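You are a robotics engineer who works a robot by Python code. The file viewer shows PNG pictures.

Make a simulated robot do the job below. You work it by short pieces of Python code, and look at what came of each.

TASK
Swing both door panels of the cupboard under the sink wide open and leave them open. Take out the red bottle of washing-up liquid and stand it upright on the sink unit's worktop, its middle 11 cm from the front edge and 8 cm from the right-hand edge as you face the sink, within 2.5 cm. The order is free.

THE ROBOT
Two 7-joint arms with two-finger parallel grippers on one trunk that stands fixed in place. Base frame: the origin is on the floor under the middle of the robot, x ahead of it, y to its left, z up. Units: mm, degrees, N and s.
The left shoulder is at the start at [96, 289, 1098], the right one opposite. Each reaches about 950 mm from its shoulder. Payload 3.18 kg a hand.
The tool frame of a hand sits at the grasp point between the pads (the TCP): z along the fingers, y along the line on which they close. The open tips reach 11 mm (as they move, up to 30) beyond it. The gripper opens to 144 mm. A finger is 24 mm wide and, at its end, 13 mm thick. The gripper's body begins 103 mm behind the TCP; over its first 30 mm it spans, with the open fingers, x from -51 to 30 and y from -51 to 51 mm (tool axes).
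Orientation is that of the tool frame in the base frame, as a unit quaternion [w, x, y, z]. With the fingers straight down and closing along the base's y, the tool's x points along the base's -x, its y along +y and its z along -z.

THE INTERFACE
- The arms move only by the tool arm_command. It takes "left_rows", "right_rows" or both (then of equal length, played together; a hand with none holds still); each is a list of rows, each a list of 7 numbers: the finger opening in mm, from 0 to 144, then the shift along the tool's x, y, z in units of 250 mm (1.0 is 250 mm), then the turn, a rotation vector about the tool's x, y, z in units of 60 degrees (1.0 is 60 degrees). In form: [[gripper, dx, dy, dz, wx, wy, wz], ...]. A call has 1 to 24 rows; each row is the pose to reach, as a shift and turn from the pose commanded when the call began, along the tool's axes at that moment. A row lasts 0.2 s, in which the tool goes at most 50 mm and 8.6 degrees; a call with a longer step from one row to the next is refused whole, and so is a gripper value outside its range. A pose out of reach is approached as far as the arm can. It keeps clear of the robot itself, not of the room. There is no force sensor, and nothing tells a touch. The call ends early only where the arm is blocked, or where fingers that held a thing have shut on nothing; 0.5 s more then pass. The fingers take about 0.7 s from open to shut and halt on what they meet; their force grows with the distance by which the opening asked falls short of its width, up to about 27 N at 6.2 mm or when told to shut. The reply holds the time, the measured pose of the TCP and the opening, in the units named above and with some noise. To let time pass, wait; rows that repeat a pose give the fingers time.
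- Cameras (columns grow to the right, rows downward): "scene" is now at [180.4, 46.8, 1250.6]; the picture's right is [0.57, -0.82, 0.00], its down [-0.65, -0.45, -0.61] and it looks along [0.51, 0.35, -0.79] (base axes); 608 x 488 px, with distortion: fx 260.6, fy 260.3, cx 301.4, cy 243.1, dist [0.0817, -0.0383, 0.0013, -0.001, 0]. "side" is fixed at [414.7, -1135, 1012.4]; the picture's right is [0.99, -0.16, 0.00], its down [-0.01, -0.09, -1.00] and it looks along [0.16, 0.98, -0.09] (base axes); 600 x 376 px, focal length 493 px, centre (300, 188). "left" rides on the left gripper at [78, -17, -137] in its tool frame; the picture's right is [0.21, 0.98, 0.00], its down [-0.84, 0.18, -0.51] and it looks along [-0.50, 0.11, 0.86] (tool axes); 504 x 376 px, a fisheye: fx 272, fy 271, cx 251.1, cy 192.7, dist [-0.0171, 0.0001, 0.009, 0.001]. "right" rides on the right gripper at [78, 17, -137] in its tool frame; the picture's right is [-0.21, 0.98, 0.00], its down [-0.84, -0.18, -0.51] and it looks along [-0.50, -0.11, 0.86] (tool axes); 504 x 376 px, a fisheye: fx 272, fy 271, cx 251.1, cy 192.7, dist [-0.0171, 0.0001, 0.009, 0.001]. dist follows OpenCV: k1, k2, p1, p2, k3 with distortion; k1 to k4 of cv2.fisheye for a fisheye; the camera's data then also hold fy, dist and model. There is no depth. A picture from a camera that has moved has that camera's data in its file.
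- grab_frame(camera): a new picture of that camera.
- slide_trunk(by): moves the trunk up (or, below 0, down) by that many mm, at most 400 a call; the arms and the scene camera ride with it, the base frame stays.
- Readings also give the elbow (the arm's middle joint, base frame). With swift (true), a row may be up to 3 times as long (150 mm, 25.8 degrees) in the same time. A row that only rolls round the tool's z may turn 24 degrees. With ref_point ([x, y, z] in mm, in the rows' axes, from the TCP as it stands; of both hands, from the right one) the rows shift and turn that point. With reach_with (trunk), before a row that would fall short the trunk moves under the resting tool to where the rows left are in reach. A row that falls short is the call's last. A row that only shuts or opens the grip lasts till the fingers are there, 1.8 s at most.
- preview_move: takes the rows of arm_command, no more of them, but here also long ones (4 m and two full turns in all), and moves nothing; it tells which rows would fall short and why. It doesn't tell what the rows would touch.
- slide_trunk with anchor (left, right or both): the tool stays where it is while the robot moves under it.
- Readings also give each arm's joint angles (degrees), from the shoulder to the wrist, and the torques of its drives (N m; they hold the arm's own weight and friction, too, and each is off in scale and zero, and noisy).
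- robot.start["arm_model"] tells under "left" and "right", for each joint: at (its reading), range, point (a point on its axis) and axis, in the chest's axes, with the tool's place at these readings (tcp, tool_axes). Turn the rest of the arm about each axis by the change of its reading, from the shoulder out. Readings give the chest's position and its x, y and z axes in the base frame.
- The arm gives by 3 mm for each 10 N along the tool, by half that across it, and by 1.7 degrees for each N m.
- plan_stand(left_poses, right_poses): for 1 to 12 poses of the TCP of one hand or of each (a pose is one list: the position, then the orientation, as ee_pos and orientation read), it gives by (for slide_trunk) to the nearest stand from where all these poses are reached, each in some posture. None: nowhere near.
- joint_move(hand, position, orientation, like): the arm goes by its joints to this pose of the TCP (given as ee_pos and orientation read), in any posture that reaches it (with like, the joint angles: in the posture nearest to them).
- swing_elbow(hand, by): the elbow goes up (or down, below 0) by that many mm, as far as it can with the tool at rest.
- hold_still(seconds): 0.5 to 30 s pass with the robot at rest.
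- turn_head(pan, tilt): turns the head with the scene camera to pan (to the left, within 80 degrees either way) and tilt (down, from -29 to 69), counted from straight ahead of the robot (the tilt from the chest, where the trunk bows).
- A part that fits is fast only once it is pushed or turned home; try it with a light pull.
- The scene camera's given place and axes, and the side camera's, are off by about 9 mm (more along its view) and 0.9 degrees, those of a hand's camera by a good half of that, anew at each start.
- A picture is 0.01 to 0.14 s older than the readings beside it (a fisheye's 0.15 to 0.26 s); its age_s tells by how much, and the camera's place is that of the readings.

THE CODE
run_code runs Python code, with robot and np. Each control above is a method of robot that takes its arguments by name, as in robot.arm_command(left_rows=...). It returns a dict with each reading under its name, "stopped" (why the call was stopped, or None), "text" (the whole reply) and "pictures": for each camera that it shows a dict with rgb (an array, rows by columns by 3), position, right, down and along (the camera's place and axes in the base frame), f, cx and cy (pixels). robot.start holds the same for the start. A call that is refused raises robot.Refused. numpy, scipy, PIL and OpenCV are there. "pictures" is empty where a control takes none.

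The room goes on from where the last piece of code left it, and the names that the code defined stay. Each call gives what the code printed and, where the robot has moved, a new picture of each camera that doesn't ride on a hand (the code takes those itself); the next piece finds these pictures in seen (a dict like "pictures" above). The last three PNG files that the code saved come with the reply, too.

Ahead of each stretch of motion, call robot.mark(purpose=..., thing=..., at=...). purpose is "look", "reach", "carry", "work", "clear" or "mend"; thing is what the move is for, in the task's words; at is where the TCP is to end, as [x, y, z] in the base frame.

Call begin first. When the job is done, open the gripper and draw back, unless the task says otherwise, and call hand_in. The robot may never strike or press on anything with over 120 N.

Request:
begin()

```text
The code runs in /workdir/runs/start0.
clock: 0.0
left_ee_pos: [395.9, 584.0, 1254.9]
left_orientation: [0.0, -0.001, 1.0, 0.0]
left_gripper_width: 143.9
left_joint angles: [20.2, 142.0, -1.6, 77.0, -90.7, 135.8, 119.5]
left_joint torques: [6.84, 14.6, 6.34, -5.55, -0.04, 0.1, 0.01]
left_elbow: [90.3, 512.9, 1385.8]
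right_ee_pos: [413.1, 72.3, 1238.0]
right_orientation: [-0.001, 0.001, 1.0, -0.001]
right_gripper_width: 143.6
right_joint angles: [150.2, -3.8, -84.5, 66.7, -97.7, 137.8, -152.0]
right_joint torques: [16.05, 6.97, 6.37, -4.55, -0.13, 0.19, 0.05]
right_elbow: [337.2, -235.3, 1365.0]
trunk travel left (down, up): [-181.0, 188.0]
chest position: [75.9, -0.6, 1101.8]
chest axes: [[0.9755, -0.0004, -0.22], [0.0004, 1.0, 0.0], [0.22, -0.0001, 0.9755]]
head pan, tilt: [34.5, 52.2]
at 0 s; pictures: scene, side
```

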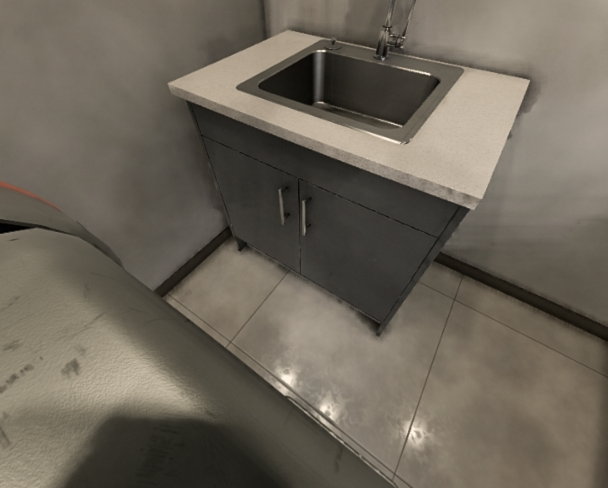

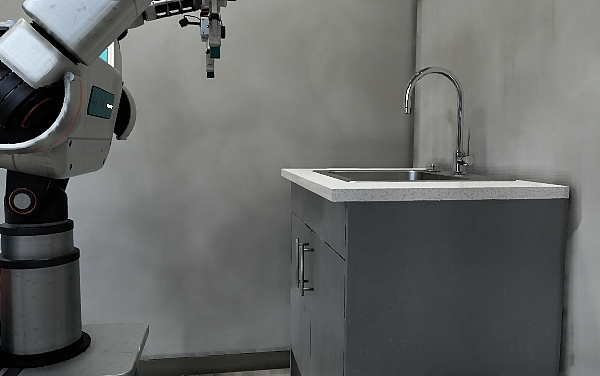

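```python
import cv2, json
from PIL import Image
S=robot.start
print(S.keys())
print(S['text'])
print(S['arm_model'])
for k,p in S['pictures'].items():
    print(k,{a:b for a,b in p.items() if a!='rgb'})
def save(p,name,sc=2,crop=None):
    im=p['rgb'] if isinstance(p,dict) else p
    im=np.asarray(im).astype(np.uint8)
    if crop: im=im[crop[1]:crop[3],crop[0]:crop[2]]
    im=cv2.resize(im,None,fx=sc,fy=sc,interpolation=cv2.INTER_CUBIC)
    Image.fromarray(im).save(name)
save(S['pictures']['scene'],'a.png',3,(150,0,550,350))
save(S['pictures']['side'],'b.png',3,(250,40,600,376))
```

```text
dict_keys(['stopped', 'text', 'clock', 'left_ee_pos', 'left_orientation', 'left_gripper_width', 'left_joint angles', 'left_joint torques', 'left_elbow', 'right_ee_pos', 'right_orientation', 'right_gripper_width', 'right_joint angles', 'right_joint torques', 'right_elbow', 'trunk travel left (down, up)', 'chest position', 'chest axes', 'head pan, tilt', 'pictures', 'arm_model'])
clock: 0.0
left_ee_pos: [395.9, 584.0, 1254.9]
left_orientation: [0.0, -0.001, 1.0, 0.0]
left_gripper_width: 143.9
left_joint angles: [20.2, 142.0, -1.6, 77.0, -90.7, 135.8, 119.5]
left_joint torques: [6.84, 14.6, 6.34, -5.55, -0.04, 0.1, 0.01]
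left_elbow: [90.3, 512.9, 1385.8]
right_ee_pos: [413.1, 72.3, 1238.0]
right_orientation: [-0.001, 0.001, 1.0, -0.001]
right_gripper_width: 143.6
right_joint angles: [150.2, -3.8, -84.5, 66.7, -97.7, 137.8, -152.0]
right_joint torques: [16.05, 6.97, 6.37, -4.55, -0.13, 0.19, 0.05]
right_elbow: [337.2, -235.3, 1365.0]
trunk travel left (down, up): [-181.0, 188.0]
chest position: [75.9, -0.6, 1101.8]
chest axes: [[0.9755, -0.0004, -0.22], [0.0004, 1.0, 0.0], [0.22, -0.0001, 0.9755]]
head pan, tilt: [34.5, 52.2]
{'left': {'at': [20.23, 142.04, -1.58, 76.95, -90.72, 135.77, 119.46], 'range': [[-66.0, 170.0], [-23.0, 147.0], [-147.0, 147.0], [2.0, 144.0], [-164.0, 164.0], [-164.0, 164.0], [-172.0, 172.0]], 'point': [[20.0, 215.6, 0.0], [20.0, 288.6, 0.0], [-9.7, 355.8, 80.8], [-49.7, 513.2, 279.6], [27.6, 549.0, 352.3], [223.6, 585.6, 463.8], [235.7, 585.6, 410.2]], 'axis': [[0.0, -1.0, 0.0], [0.9383, 0.0, 0.3457], [0.2726, -0.6152, -0.7398], [0.1867, 0.7881, -0.5866], [-0.858, -0.1601, -0.4881], [-0.8455, 0.426, 0.3218], [-0.2203, 0.0, 0.9754]], 'slides': [False, False, False, False, False, False, False], 'tcp': [278.9, 585.6, 219.0], 'tool_axes': [[-0.9754, 0.0002, -0.2203], [0.0002, 1.0, 0.0], [0.2203, 0.0, -0.9754]]}, 'right': {'at': [150.15, -3.83, -84.52, 66.69, -97.72, 137.77, -152.04], 'range': [[-66.0, 170.0], [-23.0, 147.0], [-147.0, 147.0], [2.0, 144.0], [-164.0, 164.0], [-164.0, 164.0], [-172.0, 172.0]], 'point': [[20.0, -215.6, 0.0], [20.0, -288.6, 0.0], [74.3, -281.3, 94.5], [197.2, -233.2, 314.7], [222.5, -142.7, 375.5], [243.1, 71.8, 451.6], [255.2, 71.8, 398.0]], 'axis': [[0.0, -1.0, 0.0], [0.8673, 0.0, -0.4977], [0.4966, 0.0667, 0.8654], [-0.8602, -0.0954, 0.501], [0.09, 0.9386, 0.3331], [-0.2857, 0.7651, -0.577], [0.22, 0.0002, -0.9755]], 'slides': [False, False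, False, False, False, False, False], 'tcp': [298.3, 71.8, 206.8], 'tool_axes': [[-0.9755, 0.0005, -0.22], [0.0004, 1.0, 0.0003], [0.22, 0.0002, -0.9755]]}}
scene {'position': array([ 180.4,   46.8, 1250.6]), 'right': array([ 0.5661, -0.8243,  0.    ]), 'down': array([-0.6516, -0.4475, -0.6126]), 'along': array([ 0.505 ,  0.3468, -0.7904]), 'f': 260.6, 'cx': 301.4, 'cy': 243.1, 'fy': 260.3, 'dist': array([ 0.0817, -0.0383,  0.0013, -0.001 ,  0.    ]), 'model': 'radial', 'age_s': 0.116}
right {'position': array([ 334.1,   88.3, 1373.9]), 'right': array([2.086e-01, 9.780e-01, 6.000e-04]), 'down': array([ 0.8428, -0.1801,  0.5071]), 'along': array([ 0.496 , -0.1053, -0.8619]), 'f': 272.0, 'cx': 251.1, 'cy': 192.7, 'fy': 271.0, 'dist': array([-0.0171,  0.0001,  0.009 ,  0.001 ]), 'model': 'fisheye', 'age_s': 0.242}
left {'position': array([ 319.1,  568.6, 1390.6]), 'right': array([-2.084e-01,  9.780e-01, -8.000e-04]), 'down': array([0.8434, 0.1801, 0.5061]), 'along': array([ 0.4951,  0.1048, -0.8625]), 'f': 272.0, 'cx': 251.1, 'cy': 192.7, 'fy': 271.0, 'dist': array([-0.0171,  0.0001,  0.009 ,  0.001 ]), 'model': 'fisheye', 'age_s': 0.208}
side {'position': array([  414.7, -1135. ,  1012.4]), 'right': array([ 0.9871, -0.1601,  0.    ]), 'down': array([-0.0148, -0.0912, -0.9957]), 'along': array([ 0.1594,  0.9829, -0.0924]), 'f': 492.9, 'cx': 300.0, 'cy': 188.0, 'age_s': 0.129}
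at 0 s; pictures: a.png, b.png
```

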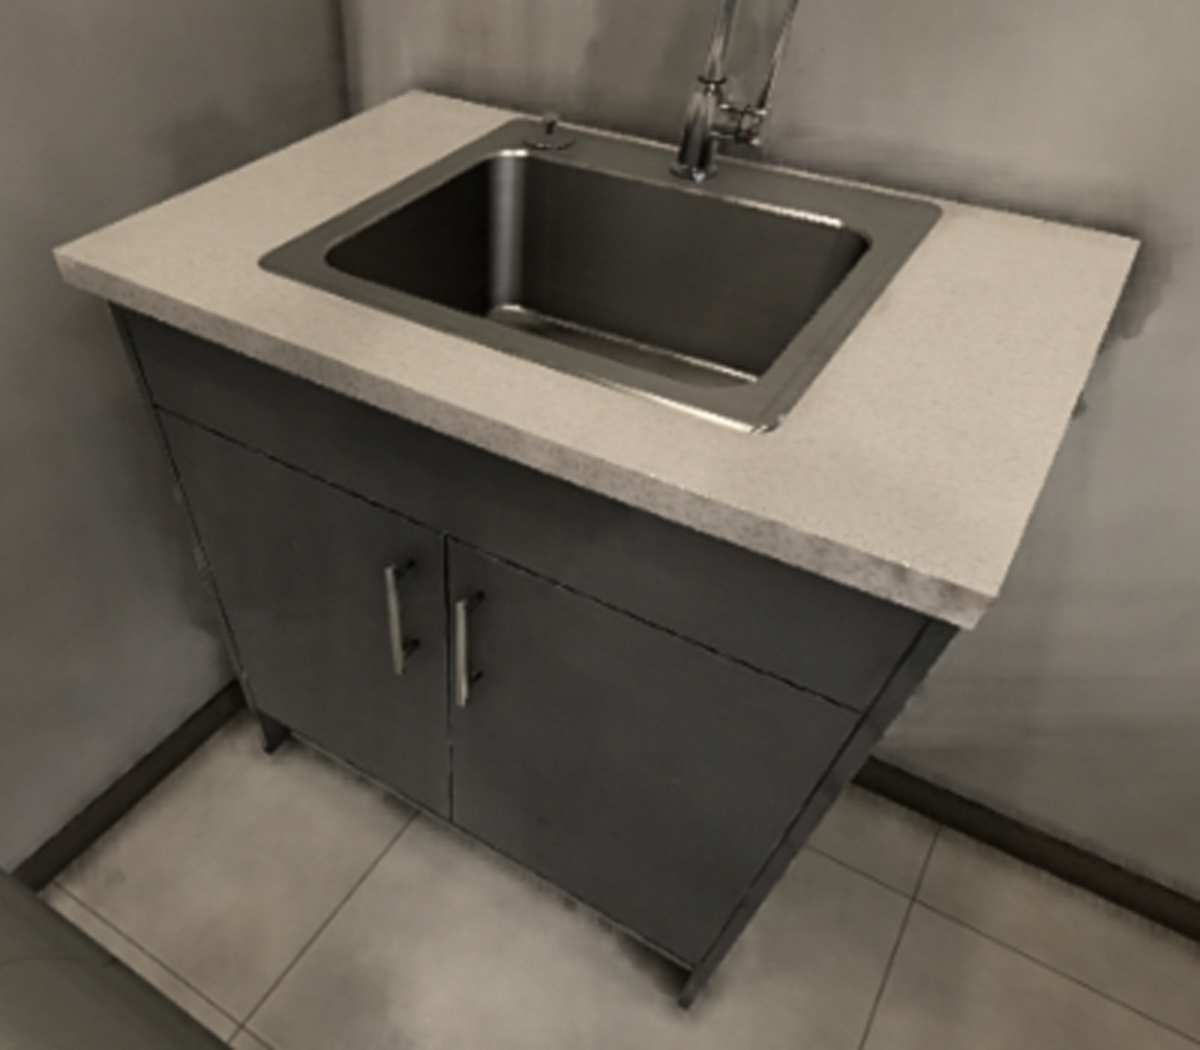

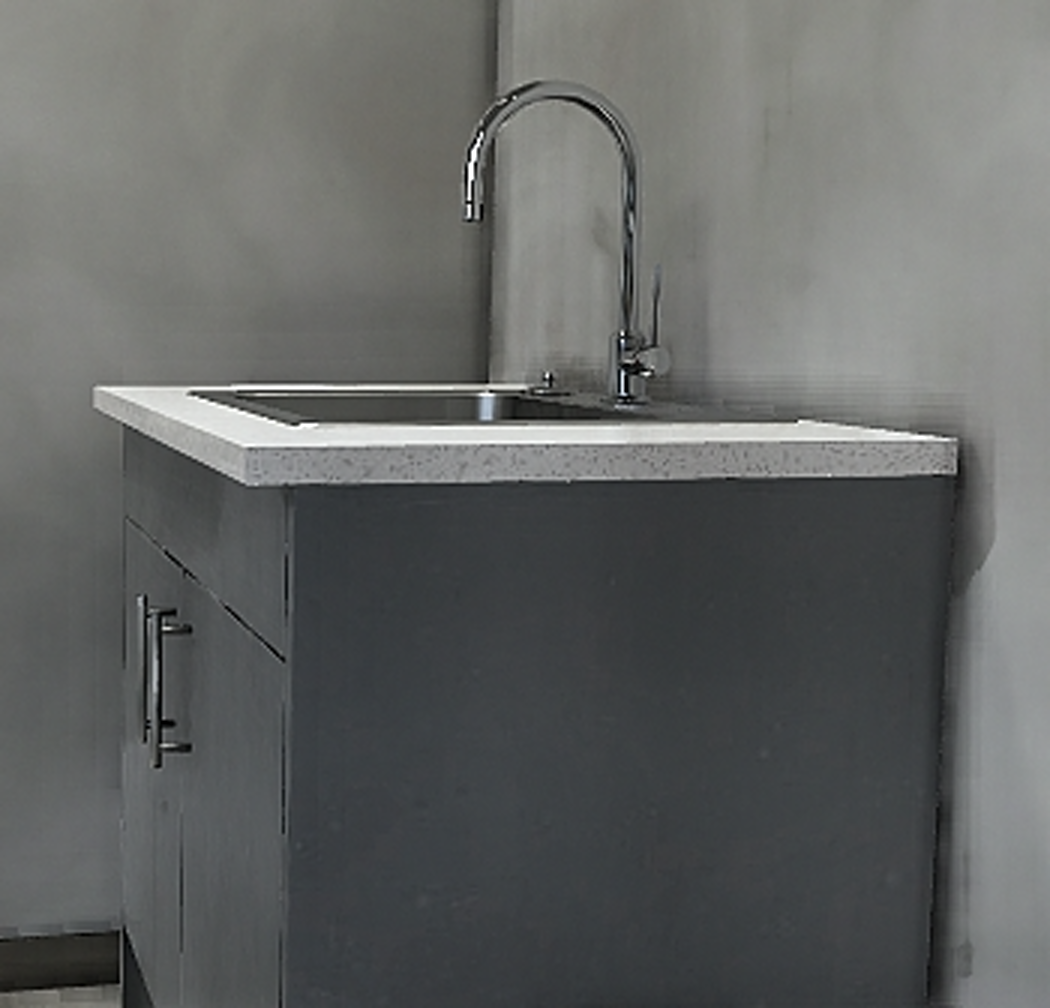

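```python
P0=S['pictures']
save(P0['left'],'a.png',2.5)
save(P0['right'],'b.png',2.5)
```

```text
at 0 s; pictures: a.png, b.png
```

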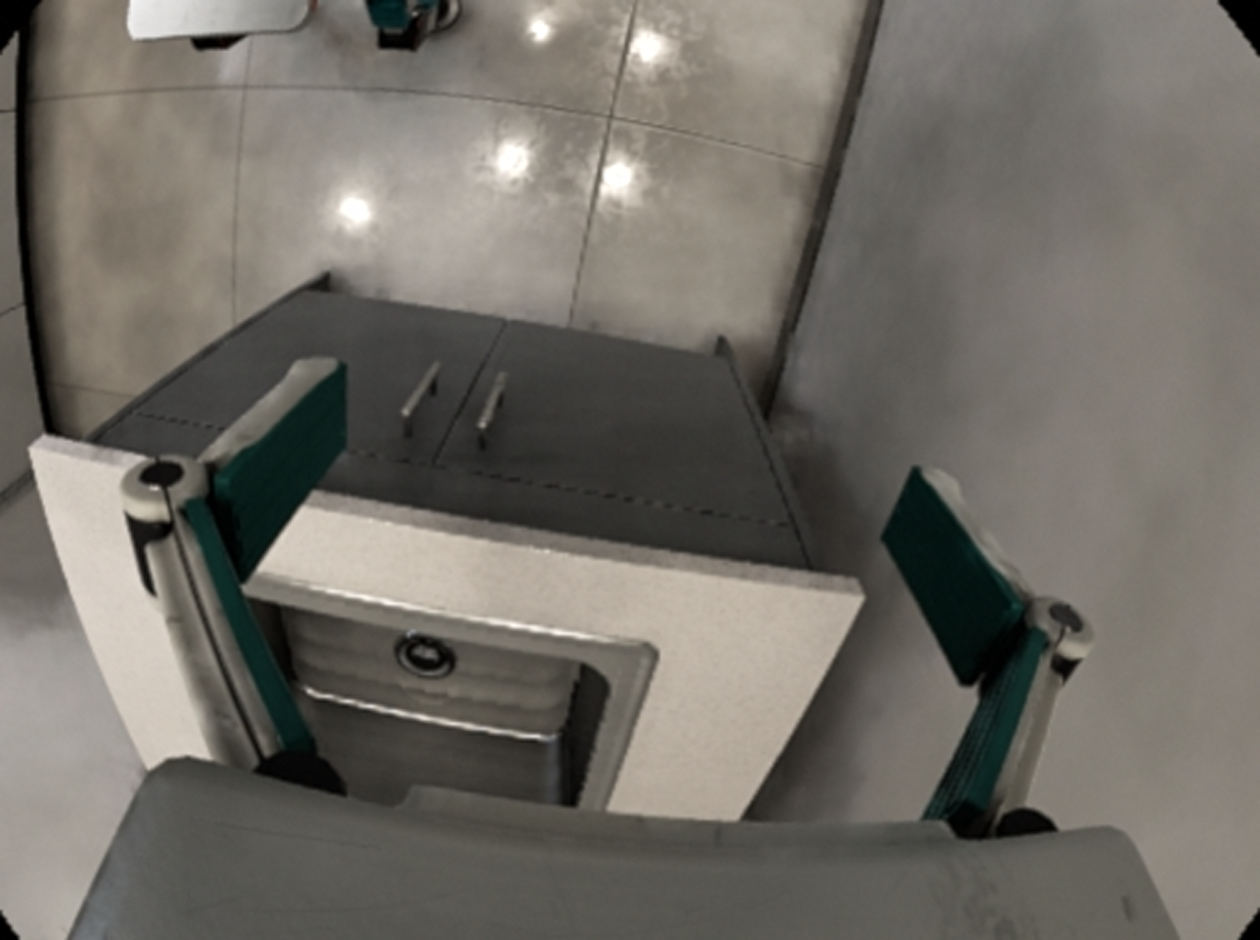

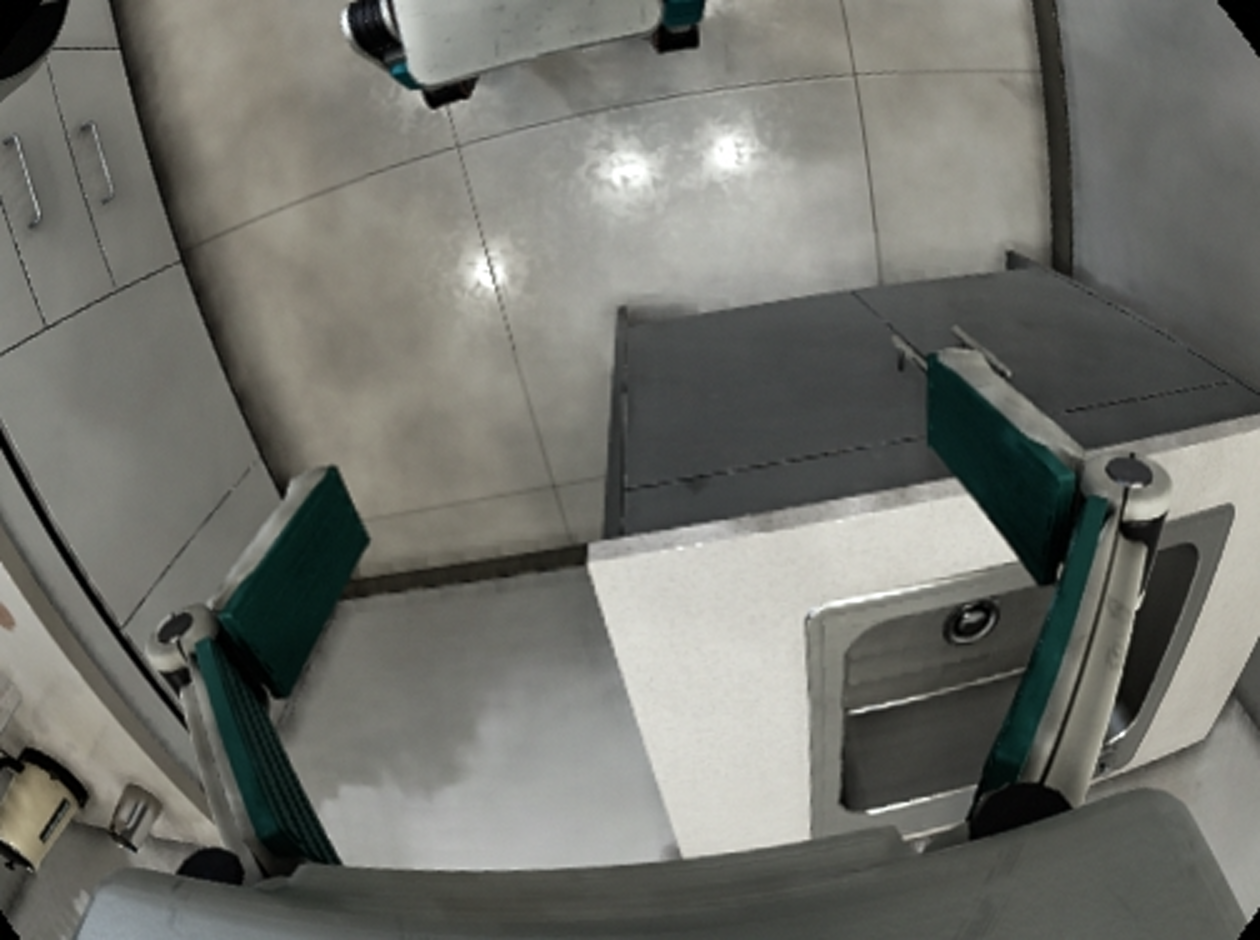

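```python
from scipy.spatial.transform import Rotation as Rot, Slerp
from scipy.optimize import least_squares
np.set_printoptions(precision=1,suppress=True,linewidth=150)
def Kof(p): return np.array([[p['f'],0,p['cx']],[0,p.get('fy',p['f']),p['cy']],[0,0,1.]])
def Rof(p): return np.array([p['right'],p['down'],p['along']]).T
def ray(p,uv):
    pt=np.array([[uv]],float)
    if p.get('model')=='fisheye':
        x=(uv[0]-p['cx'])/p['f']; y=(uv[1]-p['cy'])/p['fy']; td=np.hypot(x,y); th=td; k=p['dist']
        for i in range(30): th=td/(1+k[0]*th**2+k[1]*th**4+k[2]*th**6+k[3]*th**8)
        d=np.array([x/max(td,1e-9)*np.sin(th),y/max(td,1e-9)*np.sin(th),np.cos(th)])
    elif 'dist' in p:
        n=cv2.undistortPointsIter(pt,Kof(p),p['dist'],None,None,(3,100,1e-9))[0,0]; d=np.array([n[0],n[1],1])
    else: d=np.array([(uv[0]-p['cx'])/p['f'],(uv[1]-p['cy'])/p['f'],1])
    d=Rof(p)@d
    return np.array(p['position'],float),d/np.linalg.norm(d)
def proj(p,X):
    X=np.atleast_2d(np.array(X,float)); c=(X-p['position'])@Rof(p)
    if p.get('model')=='fisheye':
        r=np.hypot(c[:,0],c[:,1]); th=np.arctan2(r,c[:,2]); k=p['dist']
        td=th*(1+k[0]*th**2+k[1]*th**4+k[2]*th**6+k[3]*th**8)
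        return np.c_[p['cx']+p['f']*td*c[:,0]/np.maximum(r,1e-9),p['cy']+p['fy']*td*c[:,1]/np.maximum(r,1e-9)]
    return cv2.projectPoints(c,np.zeros(3),np.zeros(3),Kof(p),p.get('dist',np.zeros(5)))[0][:,0]
def tri(obs,verbose=True):
    A=np.zeros((3,3));b=np.zeros(3)
    rs=[ray(p,uv) for p,uv in obs]
    for o,d in rs:
        M=np.eye(3)-np.outer(d,d);A+=M;b+=M@o
    X=np.linalg.solve(A,b)
    return X,np.array([np.linalg.norm(np.cross(X-o,d)) for o,d in rs])
def onplane(p,uv,ax,val):
    o,d=ray(p,uv); return o+d*(val-o[ax])/d[ax]
def px(u,v,sc,x0=0,y0=0): return ((u+.5)/sc-.5+x0,(v+.5)/sc-.5+y0)
sc=lambda u,v:('scene',px(u,v,3,150,0))
sd=lambda u,v:('side',px(u,v,3,250,40))
lf=lambda u,v:('left',px(u,v,2.5))
rt=lambda u,v:('right',px(u,v,2.5))
obs={
'topFR':[sc(996,597),sd(246,447),lf(30,449),rt(588,562)],
'topFL':[sc(53,250),sd(94,387),lf(864,597)],
'topBR':[sc(1140,241),sd(958,438)],
'topBL':[sc(415,90),rt(1207,738)],
'doorTR':[sc(860,713),sd(285,661),lf(135,413),rt(626,490)],
'doorTL':[sc(157,406),sd(126,517),lf(790,525),rt(1228,383)],
'doorTM':[sc(446,535),sd(185,571),lf(436,463)],
'doorBM':[sc(451,821),lf(506,320),rt(853,292)],
'doorBR':[sc(692,968),lf(303,293),rt(628,324)],
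'hLtop':[sc(390,569),sd(141,595),lf(482,428)],
'hLbot':[sc(399,672),sd(146,742),lf(504,374),rt(955,329)],
'hRtop':[sc(461,603),sd(156,610),lf(406,413)],
'hRbot':[sc(462,705),sd(157,767),lf(438,365),rt(895,338)],
'footR':[sc(685,1007),lf(329,272),rt(623,307)],
'footL':[sc(268,753),lf(721,337),rt(1010,251)],
}
for k,o in obs.items():
    print(k,*tri([(P0[c],uv) for c,uv in o]))
```

```text
topFR [676.3 -19.1 909. ] [ 1.5  7.2 12.   3.5]
topFL [669.  873.4 907.8] [5.  8.3 5.2]
topBR [1288.8  -15.5  907. ] [4.5 4.5]
topBL [1330.5  910.5  899.7] [4.4 4.4]
doorTR [715.9   5.3 733. ] [ 1.8  8.1 10.   3.6]
doorTL [711.7 847.5 733. ] [ 3.2 11.4  2.1  6.6]
doorTM [713.  428.2 731.2] [4.4 8.3 4.6]
doorBM [706.2 422.5 193.7] [ 8.1  6.5 10. ]
doorBR [702.3  11.2 194.7] [ 3.  16.6 13.9]
hLtop [672.6 472.  696.7] [2.6 9.1 7.8]
hLbot [674.  474.7 529.7] [3.9 6.3 6.6 8.3]
hRtop [672.4 380.1 697.4] [2.2 6.9 6.2]
hRbot [673.7 381.  530.8] [4.4 8.7 9.2 8.2]
footR [709.2  -4.5  37.7] [ 8.   7.7 12.6]
footL [703.4 846.8  46.7] [ 8.7  3.  10. ]
at 0 s; pictures: none, as the robot has not moved
```

```python
def adj(p,d):
    q=dict(p); R=Rot.from_rotvec(np.radians(d[3:6])).as_matrix()@Rof(p)
    q['position']=p['position']+d[:3]; q['right'],q['down'],q['along']=R.T
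    return q
names=['xf','yr','yl','zt','xb','xd','dw','zdt','zdb','xh','hy','zht','zhb','yaw']
g0=np.array([675,-19,873,909,1300,712,421,733,190,673,46,697,530,0.])
def model(g):
    xf,yr,yl,zt,xb,xd,dw,zdt,zdb,xh,hy,zht,zhb,yaw=g; ym=(yr+yl)/2
    M=dict(topFR=[xf,yr,zt],topFL=[xf,yl,zt],topBR=[xb,yr,zt],topBL=[xb,yl,zt],doorTR=[xd,ym-dw,zdt],doorTL=[xd,ym+dw,zdt],doorTM=[xd,ym,zdt],doorBM=[xd,ym,zdb],doorBR=[xd,ym-dw,zdb],
      hLtop=[xh,ym+hy,zht],hLbot=[xh,ym+hy,zhb],hRtop=[xh,ym-hy,zht],hRbot=[xh,ym-hy,zhb])
    R=Rot.from_euler('z',yaw,degrees=True); c=np.array([xd,ym,0])
    return {k:R.apply(np.array(v)-c)+c for k,v in M.items()}
cams=['scene','side','left','right']; sig={'scene':(6,.55),'side':(6,.55),'left':(3,.3),'right':(3,.3)}
def res(v):
    M=model(v[:14]); r=[]
    C={c:adj(P0[c],v[14+6*i:20+6*i]) for i,c in enumerate(cams)}
    for k in M:
        for c,uv in obs[k]: r+=list((proj(C[c],M[k])[0]-uv)/0.7)
    for i,c in enumerate(cams): r+=list(v[14+6*i:17+6*i]/sig[c][0])+list(v[17+6*i:20+6*i]/sig[c][1])
    return np.array(r)
sol=least_squares(res,np.r_[g0,np.zeros(24)],loss='soft_l1')
sdv=np.sqrt(np.diag(np.linalg.inv(sol.jac.T@sol.jac)))
for n,a,b in zip(names,sol.x,sdv): print(n,round(a,1),round(b,1))
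print(np.round(sol.x[14:].reshape(4,6),2).tolist(), np.sqrt(np.mean(sol.fun**2)))
C0={c:adj(P0[c],sol.x[14+6*i:20+6*i]) for i,c in enumerate(cams)}
for k in ['footR','footL']: print(k,*tri([(C0[c],uv) for c,uv in obs[k]]))
print('wall floor', [onplane(C0[c],uv,2,0) for c,uv in [lf(866,0),lf(823,170),lf(757,395),rt(1050,150),sc(40,890)]])
print('other cab', [onplane(C0[c],uv,2,100) for c,uv in [rt(180,262),rt(120,50)]])
save(P0['side'],'a.png',3,(0,0,300,376))
save(P0['right'],'b.png',6,(120,0,300,60))
save(P0['left'],'c.png',6,(30,0,210,60))
```

```text
xf 675.9 4.1
yr -19.3 3.5
yl 879.6 6.0
zt 908.0 4.1
xb 1295.4 6.5
xd 716.0 4.3
dw 424.6 2.7
zdt 730.7 4.8
zdb 155.9 10.1
xh 675.3 4.2
hy 46.5 0.9
zht 694.9 5.2
zhb 527.3 5.9
yaw 0.2 0.2
[[-2.32, 1.53, 5.82, -0.01, 0.27, -0.05], [0.3, -2.17, 1.87, 0.04, -0.13, -0.29], [-1.65, -1.02, 0.63, 0.61, 0.22, -0.42], [2.48, 1.19, -2.96, -0.44, -0.21, 0.31]] 0.8022602995476068
footR [719.1 -10.   -4.2] [6.4 4.1 2.6]
footL [712.2 864.8  10.6] [1.9 0.5 2.1]
wall floor [array([-82.8, 986.1,   0. ]), array([307. , 985.7,   0. ]), array([830.9, 982.6,   0. ]), array([484. , 995.4,   0. ]), array([284.8, 990.7,   0. ])]
other cab [array([ 326.8, -920.5,  100. ]), array([-196.3, -916. ,  100. ])]
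at 0 s; pictures: a.png, b.png, c.png
```

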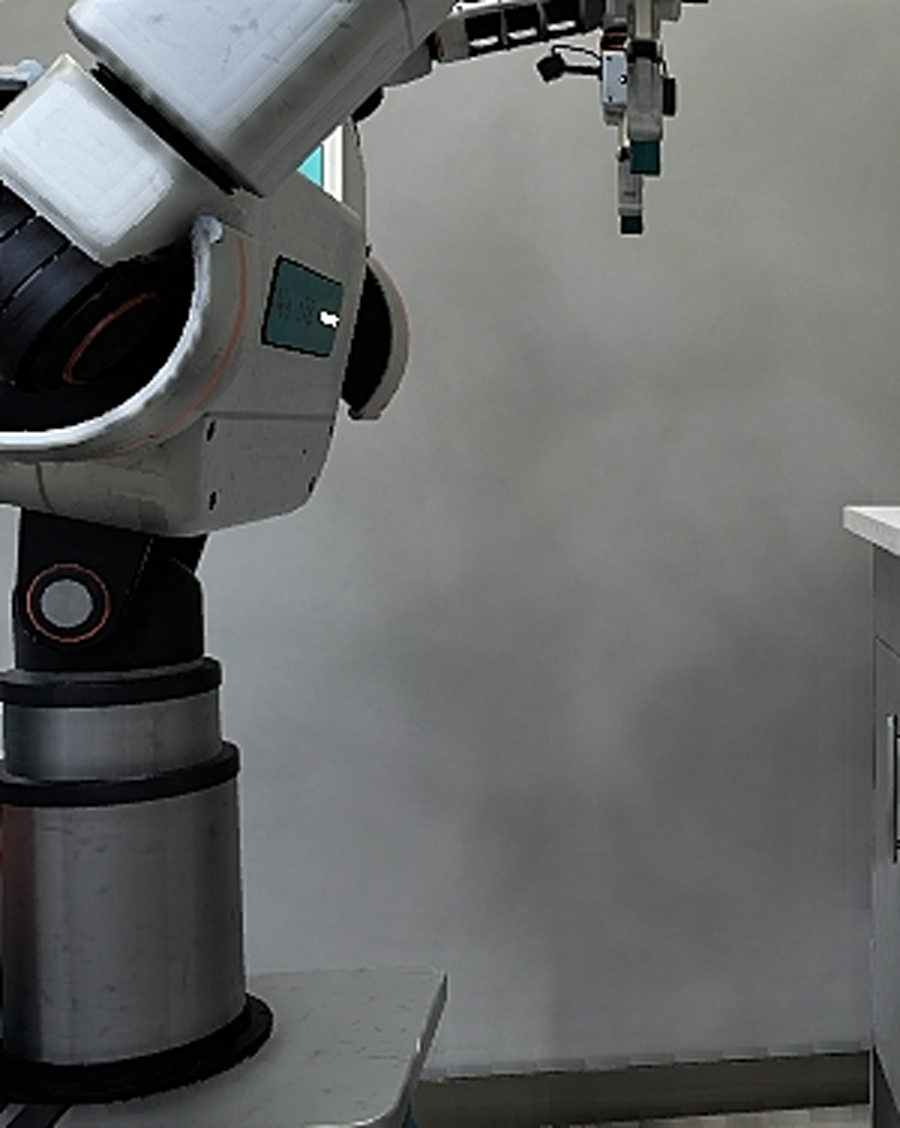

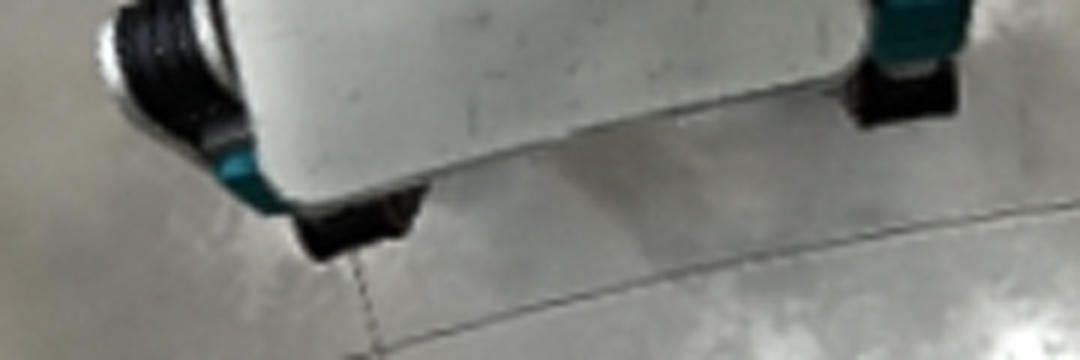

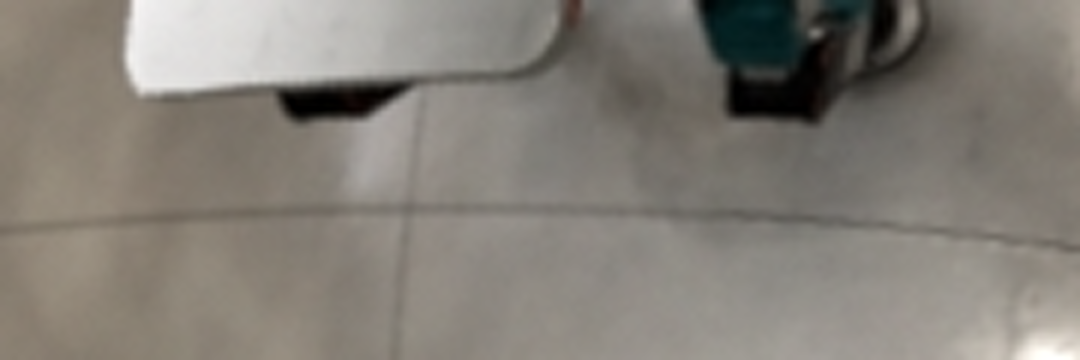

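```python
print('base FR',tri([(C0['side'],px(400,1112,3)),(C0['right'],px(300,200,6,120,0)),(C0['left'],px(140,93,6,30,0))]))
print('base FL',tri([(C0['side'],px(443,971,3)),(C0['right'],px(850,65,6,120,0)),(C0['left'],px(535,62,6,30,0))]))
for z in (430,450,470,490):
  print(z,[onplane(C0['right'],px(u,v,6,120,0),2,z) for u,v in [(310,205),(560,138),(830,80)]],[onplane(C0['side'],px(u,v,3),2,z) for u,v in [(445,975),(420,1050),(402,1105)]])
print('wheelL',tri([(C0['right'],px(905,120,6,120,0)),(C0['left'],px(775,120,6,30,0))]))
print('wheelR',tri([(C0['right'],px(360,248,6,120,0)),(C0['left'],px(330,120,6,30,0))]))
print('rim', [onplane(C0['scene'],sc(u,v)[1],2,908) for u,v in [(770,434),(941,207),(259,264)]])
import inspect
print([m for m in dir(robot) if not m.startswith('_')])
for m in ['arm_command','preview_move','plan_stand','joint_move','slide_trunk','swing_elbow','turn_head','grab_frame','mark']:
    try: print(m,inspect.signature(getattr(robot,m)),getattr(robot,m).__doc__)
    except Exception as e: print(m,e)
```

```text
base FR (array([ 234.2, -135.1,  555.4]), array([6.7, 6.6, 1. ]))
base FL (array([229.6, 137.1, 552.5]), array([2.7, 1.7, 1.3]))
430 [array([ 215.9, -166.9,  430. ]), array([218.6, -20.3, 430. ]), array([218.6, 130.7, 430. ])] [array([187.6, 463. , 430. ]), array([190.8, 267.3, 430. ]), array([193.1, 151.3, 430. ])]
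450 [array([ 218.5, -161.5,  450. ]), array([221.1, -17.9, 450. ]), array([221.1, 129.9, 450. ])] [array([195.4, 408.2, 450. ]), array([198.5, 219.2, 450. ]), array([200.7, 107.2, 450. ])]
470 [array([ 221., -156.,  470.]), array([223.6, -15.6, 470. ]), array([223.6, 129. , 470. ])] [array([203.2, 353.5, 470. ]), array([206.2, 171.1, 470. ]), array([208.3,  63.1, 470. ])]
490 [array([ 223.6, -150.6,  490. ]), array([226.1, -13.3, 490. ]), array([226.1, 128.1, 490. ])] [array([210.9, 298.7, 490. ]), array([213.9, 123.1, 490. ]), array([215.9,  19. , 490. ])]
wheelL (array([234.9, 180.1, 259.2]), array([1.3, 1.3]))
wheelR (array([ 235.9, -188. ,  256.4]), array([1.6, 1.6]))
rim [array([773.9, 163.1, 908. ]), array([1278.8,  170.9,  908. ]), array([772. , 692.6, 908. ])]
['Refused', 'start']
arm_command (**given) None
preview_move (**given) None
plan_stand (**given) None
joint_move (**given) None
slide_trunk (**given) None
swing_elbow (**given) None
turn_head (**given) None
grab_frame (**given) None
mark (**given) None
at 0 s; pictures: none, as the robot has not moved
```

```python
AM=S['arm_model']
def chest(r): return np.array(r['chest position']),np.array(r['chest axes']).T
def fk(hand,q,ch,pts=False):
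    m=AM[hand]; R=np.eye(3); t=np.zeros(3); P=[]
    for i in range(7):
        a=np.array(m['axis'][i]); a=a/np.linalg.norm(a); p=np.array(m['point'][i])
        P.append(R@p+t)
        Ri=cv2.Rodrigues(a*np.radians(q[i]-m['at'][i]))[0]
        t=R@(p-Ri@p)+t; R=R@Ri
    tcp=R@np.array(m['tcp'])+t; Rt=R@np.array(m['tool_axes']).T
    c,Rc=ch
    if pts: return np.array([Rc@p+c for p in P+[tcp]]),Rc@Rt
    return Rc@tcp+c,Rc@Rt
ch0=chest(S)
for h in ('left','right'):
    print(fk(h,S[h+'_joint angles'],ch0,True)[0]); 
    P_,R_=fk(h,np.zeros(7),(np.zeros(3),np.eye(3)),True); print(P_,R_)
def ori(yaw,pitch,camup=True,roll=0):
    y,p=np.radians([yaw,pitch]); z=np.array([np.cos(y)*np.cos(p),np.sin(y)*np.cos(p),-np.sin(p)])
    ya=np.array([-np.sin(y),np.cos(y),0])*(-1 if camup else 1)
    return np.array([np.cross(ya,z),ya,z]).T@Rot.from_euler('z',roll,degrees=True).as_matrix()
def quat(R): q=Rot.from_matrix(R).as_quat(); return [float(q[3]),float(q[0]),float(q[1]),float(q[2])]
def mat(q): return Rot.from_quat([q[1],q[2],q[3],q[0]]).as_matrix()
def pose(p,R): return [float(a) for a in p]+quat(R)
def Rz(a): return Rot.from_euler('z',a,degrees=True).as_matrix()
HR=np.array([722,8,0.]);HL=np.array([722,852,0.])
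hR=np.array([675.3,383.5,620]);hL=np.array([675.3,476.5,620])
def arcR(a): return HR+Rz(a)@(hR-HR)
def arcL(a): return HL+Rz(-a)@(hL-HL)
for yaw0 in (20,30,40):
  for pit in (10,25):
    r=robot.plan_stand(right_poses=[pose(arcR(a),ori(yaw0+a*0.5,pit)) for a in (0,30,60,90)])
    print(yaw0,pit,r['text'])
for pit in (10,25,40):
    r=robot.plan_stand(left_poses=[pose(arcL(a),ori(0,pit)) for a in (0,30,60,90)])
    print(pit,r['text'])
r=robot.plan_stand(left_poses=[pose([820,430,290],ori(10,40))]);print(r)
```

```text
[[  95.5  215.  1097.4]
 [  95.5  288.  1097.4]
 [  84.4  355.3 1182.7]
 [  89.3  512.8 1385.3]
 [ 180.8  548.6 1439.1]
 [ 396.7  585.  1504.4]
 [ 396.6  585.  1449.4]
 [ 396.3  584.7 1253.4]]
[[  20.   215.6    0. ]
 [  20.   288.6    0. ]
 [  20.1  288.6 -109.2]
 [  51.2  288.6 -364. ]
 [  20.   288.6 -471.5]
 [  20.   288.5 -700. ]
 [  20.   288.5 -754.9]
 [  20.   288.5 -951. ]] [[-1.  0. -0.]
 [ 0.  1. -0.]
 [ 0. -0. -1.]]
[[  95.3 -216.2 1097.4]
 [  95.3 -289.2 1097.4]
 [ 169.  -282.  1177.7]
 [ 337.2 -234.1 1365.6]
 [ 375.2 -143.6 1419.5]
 [ 412.1   70.8 1489.3]
 [ 412.1   70.8 1434.4]
 [ 412.1   70.9 1238.4]]
[[  20.  -215.6    0. ]
 [  20.  -288.6    0. ]
 [  19.9 -288.6 -109.2]
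 [  51.3 -288.6 -364. ]
 [  20.  -288.7 -471.5]
 [  20.1 -288.7 -700. ]
 [  20.1 -288.7 -755. ]
 [  20.1 -288.7 -951. ]] [[-1.  0.  0.]
 [ 0.  1.  0.]
 [-0.  0. -1.]]
20 10 by: None
20 25 by: None
30 10 by: None
30 25 by: None
40 10 by: None
40 25 by: None
10 by: None
25 by: -100.0
40 by: -100.0
{'stopped': None, 'text': 'by: None', 'by': None, 'pictures': {}}
at 0 s; pictures: scene, side
```

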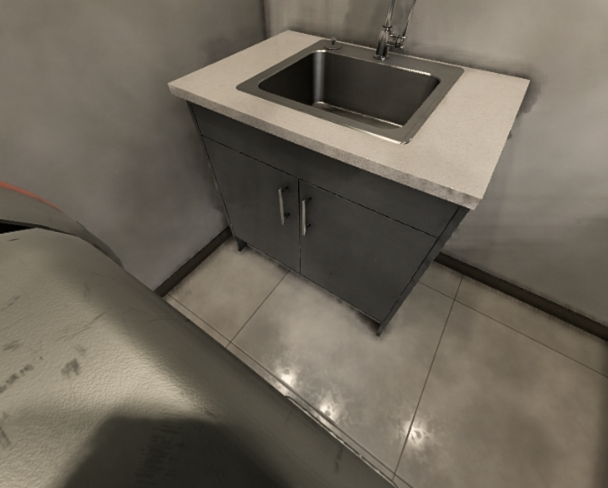

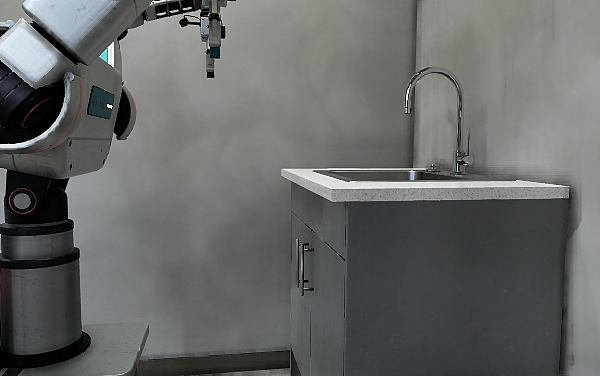

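```python
for z in (620,640):
  for yaw0 in (30,40,50):
    for pit in (10,20,30):
        r=robot.plan_stand(right_poses=[pose([675,383.5,z],ori(yaw0,pit))])
        w=np.array([675,383.5,z])-251*ori(yaw0,pit)[:,2]
        print(z,yaw0,pit,r['text'],round(np.linalg.norm(w-[95.5,-289,917])))
for x in (740,770,800):
    r=robot.plan_stand(left_poses=[pose([x,430,290],ori(10,40))]);w=np.array([x,430,290])-251*ori(10,40)[:,2];print(x,r['text'],round(np.linalg.norm(w-[95.5,289,917])))
```

```text
620 30 10 by: None 706
620 30 20 by: None 702
620 30 30 by: None 707
620 40 10 by: None 693
620 40 20 by: None 689
620 40 30 by: None 696
620 50 10 by: None 689
620 50 20 by: None 685
620 50 30 by: None 692
640 30 10 by: None 700
640 30 20 by: None 696
640 30 30 by: None 703
640 40 10 by: None 686
640 40 20 by: None 683
640 40 30 by: None 691
640 50 10 by: None 682
640 50 20 by: None 679
640 50 30 by: None 687
740 by: None 660
770 by: None 681
800 by: None 703
at 0 s; pictures: scene, side
```

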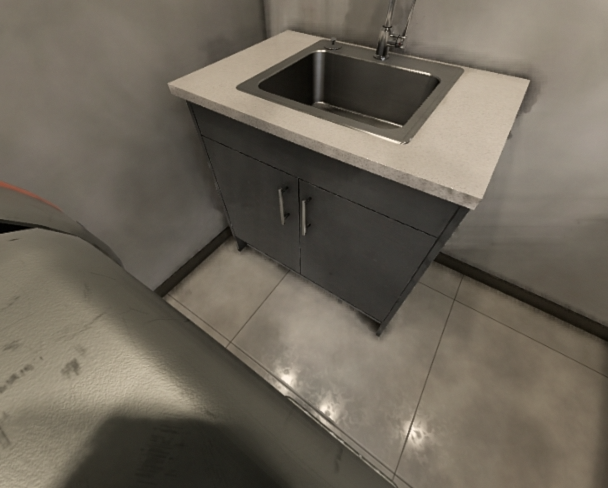

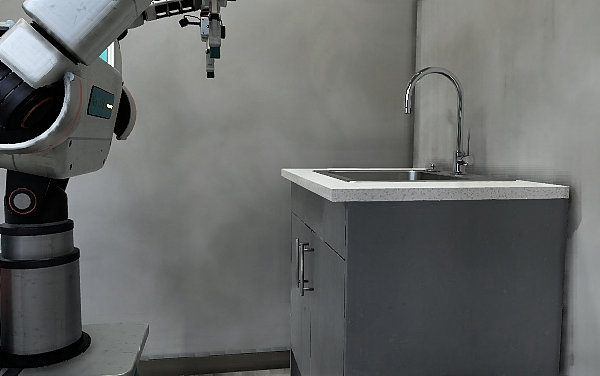

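```python
def probe(hand,yaw,pit,o):
    R=ori(yaw,pit); out=[]
    for d in range(800,1060,20):
        r=robot.plan_stand(**{hand+'_poses':[pose(np.array(o)+d*R[:,2],R)]}); out.append((d,r['by']))
        if r['by'] is None and len(out)>1 and out[-2][1] is None: break
    return out
for yaw,pit in ((0,0),(0,20),(0,40),(0,60),(0,85),(90,0)):
    print(yaw,pit,probe('left',yaw,pit,[95.5,289,917]))
print(probe('right',49,17,[95.5,-289,917]))
```

```text
0 0 [(800, -100.0), (820, -100.0), (840, -100.0), (860, -100.0), (880, -100.0), (900, -100.0), (920, -100.0), (940, -100.0), (960, -100.0), (980, -100.0), (1000, None), (1020, None)]
0 20 [(800, -100.0), (820, -100.0), (840, -100.0), (860, -100.0), (880, -100.0), (900, -100.0), (920, -100.0), (940, -100.0), (960, None), (980, None)]
0 40 [(800, -100.0), (820, -100.0), (840, -100.0), (860, -100.0), (880, -100.0), (900, -100.0), (920, None), (940, None)]
0 60 [(800, -100.0), (820, -100.0), (840, -100.0), (860, -100.0), (880, -100.0), (900, None), (920, None)]
0 85 [(800, None), (820, None)]
90 0 [(800, -100.0), (820, -100.0), (840, -100.0), (860, -100.0), (880, -100.0), (900, -100.0), (920, None), (940, None)]
[(800, -100.0), (820, -100.0), (840, -100.0), (860, -100.0), (880, -100.0), (900, -100.0), (920, None), (940, None)]
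at 0 s; pictures: scene, side
```

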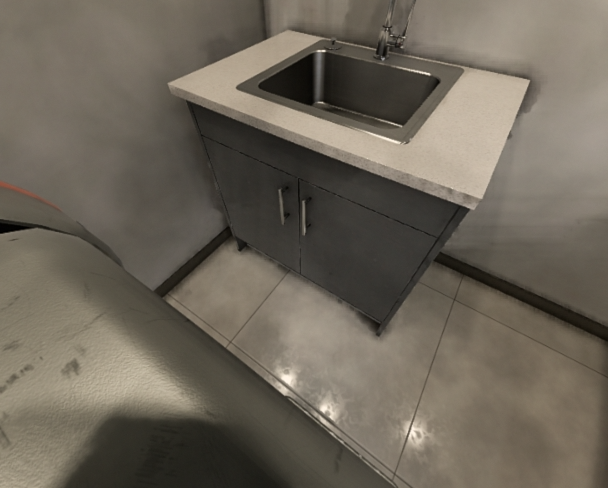

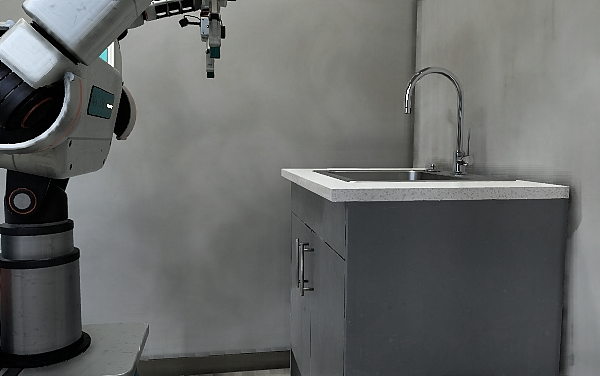

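```python
RNG=np.array(AM['left']['range'])
def ik(hand,p,R,ch,q0,w=0.02,qref=None):
    qref=np.array(q0 if qref is None else qref,float)
    def f(q):
        t,Rt=fk(hand,q,ch)
        return np.r_[t-p,np.degrees(Rot.from_matrix(Rt@R.T).as_rotvec())*4,w*(q-qref)]
    s=least_squares(f,np.clip(q0,RNG[:,0]+1.1,RNG[:,1]-1.1),bounds=(RNG[:,0]+1,RNG[:,1]-1),max_nfev=60)
    return s.x,np.linalg.norm(s.fun[:6])
def mkch(x,z,t): return np.array([x,-0.6,z]),Rot.from_euler('y',t,degrees=True).as_matrix()
chL=mkch(191,932,50)
def jpath(hand,qa,qb,ch):
    T=np.array([fk(hand,qa+(qb-qa)*s,ch)[0] for s in np.linspace(0,1,21)])
    u=T[-1]-T[0];L=np.linalg.norm(u);u/=L
    s=np.clip((T-T[0])@u,0,L); dev=np.linalg.norm(T-T[0]-np.outer(s,u),axis=1)
    return dev.max(),T[:,0].max(),T[:,1].max(),T[:,2].min()
rng=np.random.default_rng(0)
for hand,p,yaw,pit in (('left',[560,490,680+181],0,25),('right',[540,300,680+181],28,20)):
    qs=np.array(S[hand+'_joint angles'])
    for cu in (True,False):
        print(hand,'camup',cu); found=[]
        for k in range(25):
            q0=np.r_[[50,20,-20,60]+rng.normal(0,15,4),rng.uniform(-150,150,3)] if k else qs
            q,e=ik(hand,np.array(p),ori(yaw,pit,cu),ch0,q0)
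            if e<1 and all(np.abs(q-f).max()>60 for f in found):
                found.append(q); print('  ',q,'elbow',fk(hand,q,ch0,True)[0][3],'path',np.array(jpath(hand,qs,q,ch0)),'sum',np.abs(q-qs).sum().round())
r=robot.preview_move(left_rows=[[60,-0.5,-0.3,1.2,0,-1,0]]);print(r)
```

```text
left camup True
   [-27.6 146.  -27.4 133.  119.   76.4 152.1] elbow [ 307.   503.4 1303.2] path [268.3 619.4 584.7 861. ] sum 435.0
   [   3.6   21.1   31.5  133.  -163.    79.3  -29.4] elbow [ 69.  434.5 763.8] path [ 98.4 572.2 629.6 845.3] sum 504.0
   [ -20.    56.3   25.3  133.    41.5  -49.1 -131.2] elbow [ 16.2 598.3 921.7] path [200.3 648.7 584.7 861. ] sum 776.0
   [ 44.4 100.1 -63.5 133.   -1.9 -40.8 -64.7] elbow [  88.6  651.3 1135.5] path [ 76.  581.7 626.4 861. ] sum 634.0
   [  35.6  -13.8   55.9  133.    67.3 -118.5  171. ] elbow [251.7 226.  773. ] path [231.7 593.3 738.9 861. ] sum 749.0
   [ 39.6 -16.2  59.3 133.  163.  121.9 -95.4] elbow [271.2 211.8 786.3] path [333.1 560.  833.7 837.4] sum 777.0
   [ 34.3 101.2 -54.7 133.  154.4  41.5  97.9] elbow [  95.8  650.  1146.4] path [188.7 609.8 584.7 861. ] sum 525.0
left camup False
   [ 10.3 107.1 -35.7 133.  -11.2 -44.8 134.1] elbow [ 124.9  641.3 1185.8] path [ 67.9 593.  612.3 861. ] sum 410.0
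   [   3.6   21.2   31.4  133.  -163.    79.3  150.7] elbow [ 68.8 434.7 763.9] path [ 98.5 572.2 629.7 845.2] sum 386.0
   [ 16.9   3.1  40.5 133.   66.4 -98.3   3.8] elbow [145.4 328.  737.7] path [232.1 631.2 642.5 861. ] sum 747.0
   [ 52.5  99.5 -70.7 133.  158.7  40.5 -88.4] elbow [  83.9  651.9 1127.8] path [163.  597.8 610.8 861. ] sum 752.0
   [-34.6  69.   30.8 133.   27.4 -42.   69.3] elbow [ 29.  633.6 999.4] path [190.8 637.9 584.7 861. ] sum 562.0
   [ 50.9 -21.4  69.3 133.  151.7 129.4  67.9] elbow [320.4 182.1 829.6] path [356.9 560.  827.4 833.4] sum 621.0
right camup True
   [ 47.  -22.  -72.4  86.1 128.6  83.9  29.5] elbow [ 286.9 -125.3  833. ] path [173.3 623.  300.  861. ] sum 615.0
   [  47.   -22.   -72.4   86.1   -2.9  -83.9 -102.1] elbow [ 286.9 -125.3  833. ] path [236.2 560.7 407.9 861. ] sum 519.0
right camup False
   [ 46.9 -22.  -72.3  86.1  -3.  -83.8  77.8] elbow [ 286.7 -125.3  832.9] path [236.2 560.7 407.8 861. ] sum 699.0
   [  47.   -22.   -72.4   86.1  128.6   83.9 -150.5] elbow [ 287.  -125.3  833.1] path [173.3 623.  300.  861. ] sum 435.0
{'stopped': None, 'text': 'every row is in reach', 'every row is in reach': '', 'pictures': {}}
at 0 s; pictures: scene, side
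```

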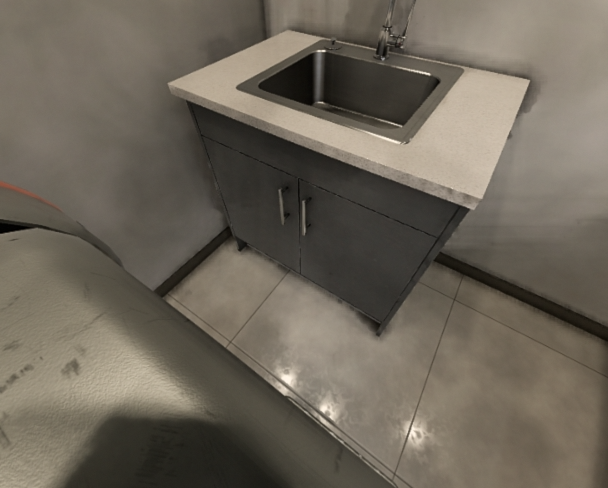

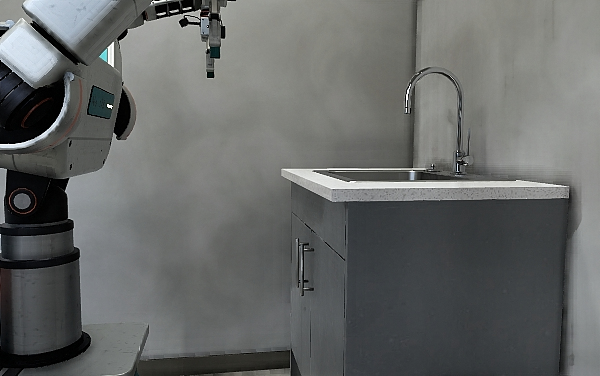

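```python
def limit(yaw,pit,o,ok):
    R=ori(yaw,pit); lo,hi=850,1000
    for i in range(7):
        d=(lo+hi)/2
        r=robot.plan_stand(left_poses=[pose(np.array(o)+d*R[:,2],R)])
        if ok(r['by']): lo=d
        else: hi=d
    return np.array(o)+lo*R[:,2],lo
dirs=((0,10),(0,35),(20,60),(90,20),(80,50),(40,20),(120,30))
A=[limit(y,p,[95.5,288,1097.4],lambda b:b is not None and abs(b)<1) for y,p in dirs]
print([round(a[1]) for a in A])
B=[limit(y,p,[165,288,998],lambda b:b is not None) for y,p in dirs]
print([round(a[1]) for a in B])
s=least_squares(lambda v:[np.linalg.norm(b[0]-[v[0],288,v[1]])-v[2] for b in B],[165,998,920]);print(s.x,s.fun)
def row_to(p0,R0,p,R,g):
    return [float(g)]+[float(a) for a in R0.T@(np.array(p)-p0)/250]+[float(a) for a in np.degrees(Rot.from_matrix(R0.T@R).as_rotvec())/60]
for h,p,R in (('right',[670,380,630],ori(40,20,False)),('right',[670,380,630],ori(20,20,False)),('left',[820,430,290],ori(10,40,False))):
    print(robot.preview_move(**{h+'_rows':[row_to(np.array(S[h+'_ee_pos']),mat(S[h+'_orientation']),p,R,60)]})['text'])
```

```text
[850, 850, 850, 850, 850, 850, 850]
[917, 920, 924, 921, 924, 919, 924]
[161.8 990.7 918.9] [-0.1 -0.1  0.2  0.2 -0.2  0.1 -0.1]
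right hand would fall short: row 1 (row 1: the arm would meet the robot's body; short by 255.0 mm and 28.0 degrees; no clear posture reaches the last pose from here; with reach_with the robot looks for a place from which the rows are in reach)
right hand would fall short: row 1 (row 1: the arm would meet the robot's body; short by 434.0 mm and 44.0 degrees; no clear posture reaches the last pose from here; with reach_with the robot looks for a place from which the rows are in reach)
left hand would fall short: row 1 (row 1: joint 2, 7 at its end (1 is at the shoulder); short by 690.0 mm and 33.0 degrees; the last pose is in reach with the trunk moved by -150.0 mm; with reach_with the robot looks for a place from which the rows are in reach)
at 0 s; pictures: scene, side
```

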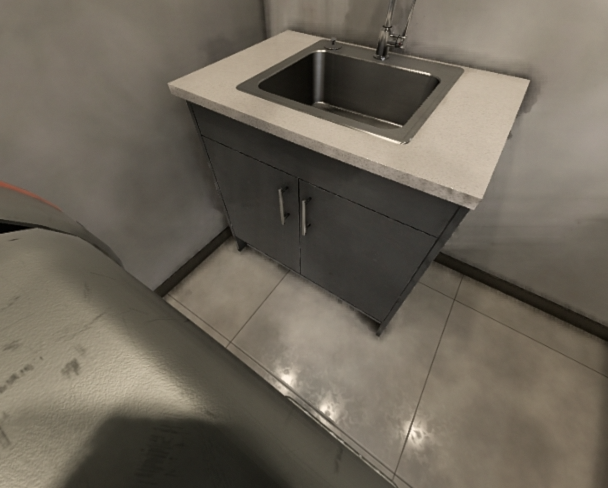

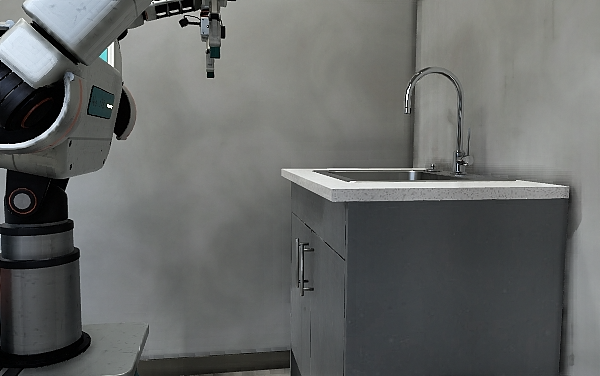

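```python
def grab(cam,n=1):
    ps=[robot.grab_frame(camera=cam) for i in range(n)]
    global last
    last=ps[-1]
    ps=[p['pictures'][cam] for p in ps]
    q=dict(ps[-1]); q['rgb']=np.mean([p['rgb'].astype(float) for p in ps],0)
    for k in ('position','right','down','along'): q[k]=np.mean([p[k] for p in ps],0)
    return q
def gam(p,g=0.55): return 255*(np.asarray(p['rgb'],float)/255)**g
pr=grab('right',4);ps=grab('scene',4);pl=grab('left',4)
print(last['text'])
save(gam(pr),'a.png',7,(215,105,305,235))
save(gam(ps),'b.png',7,(360,200,480,345))
save(gam(pl),'c.png',5,(140,120,350,240))
```

```text
taken
at 0 s; pictures: a.png, b.png, c.png
```

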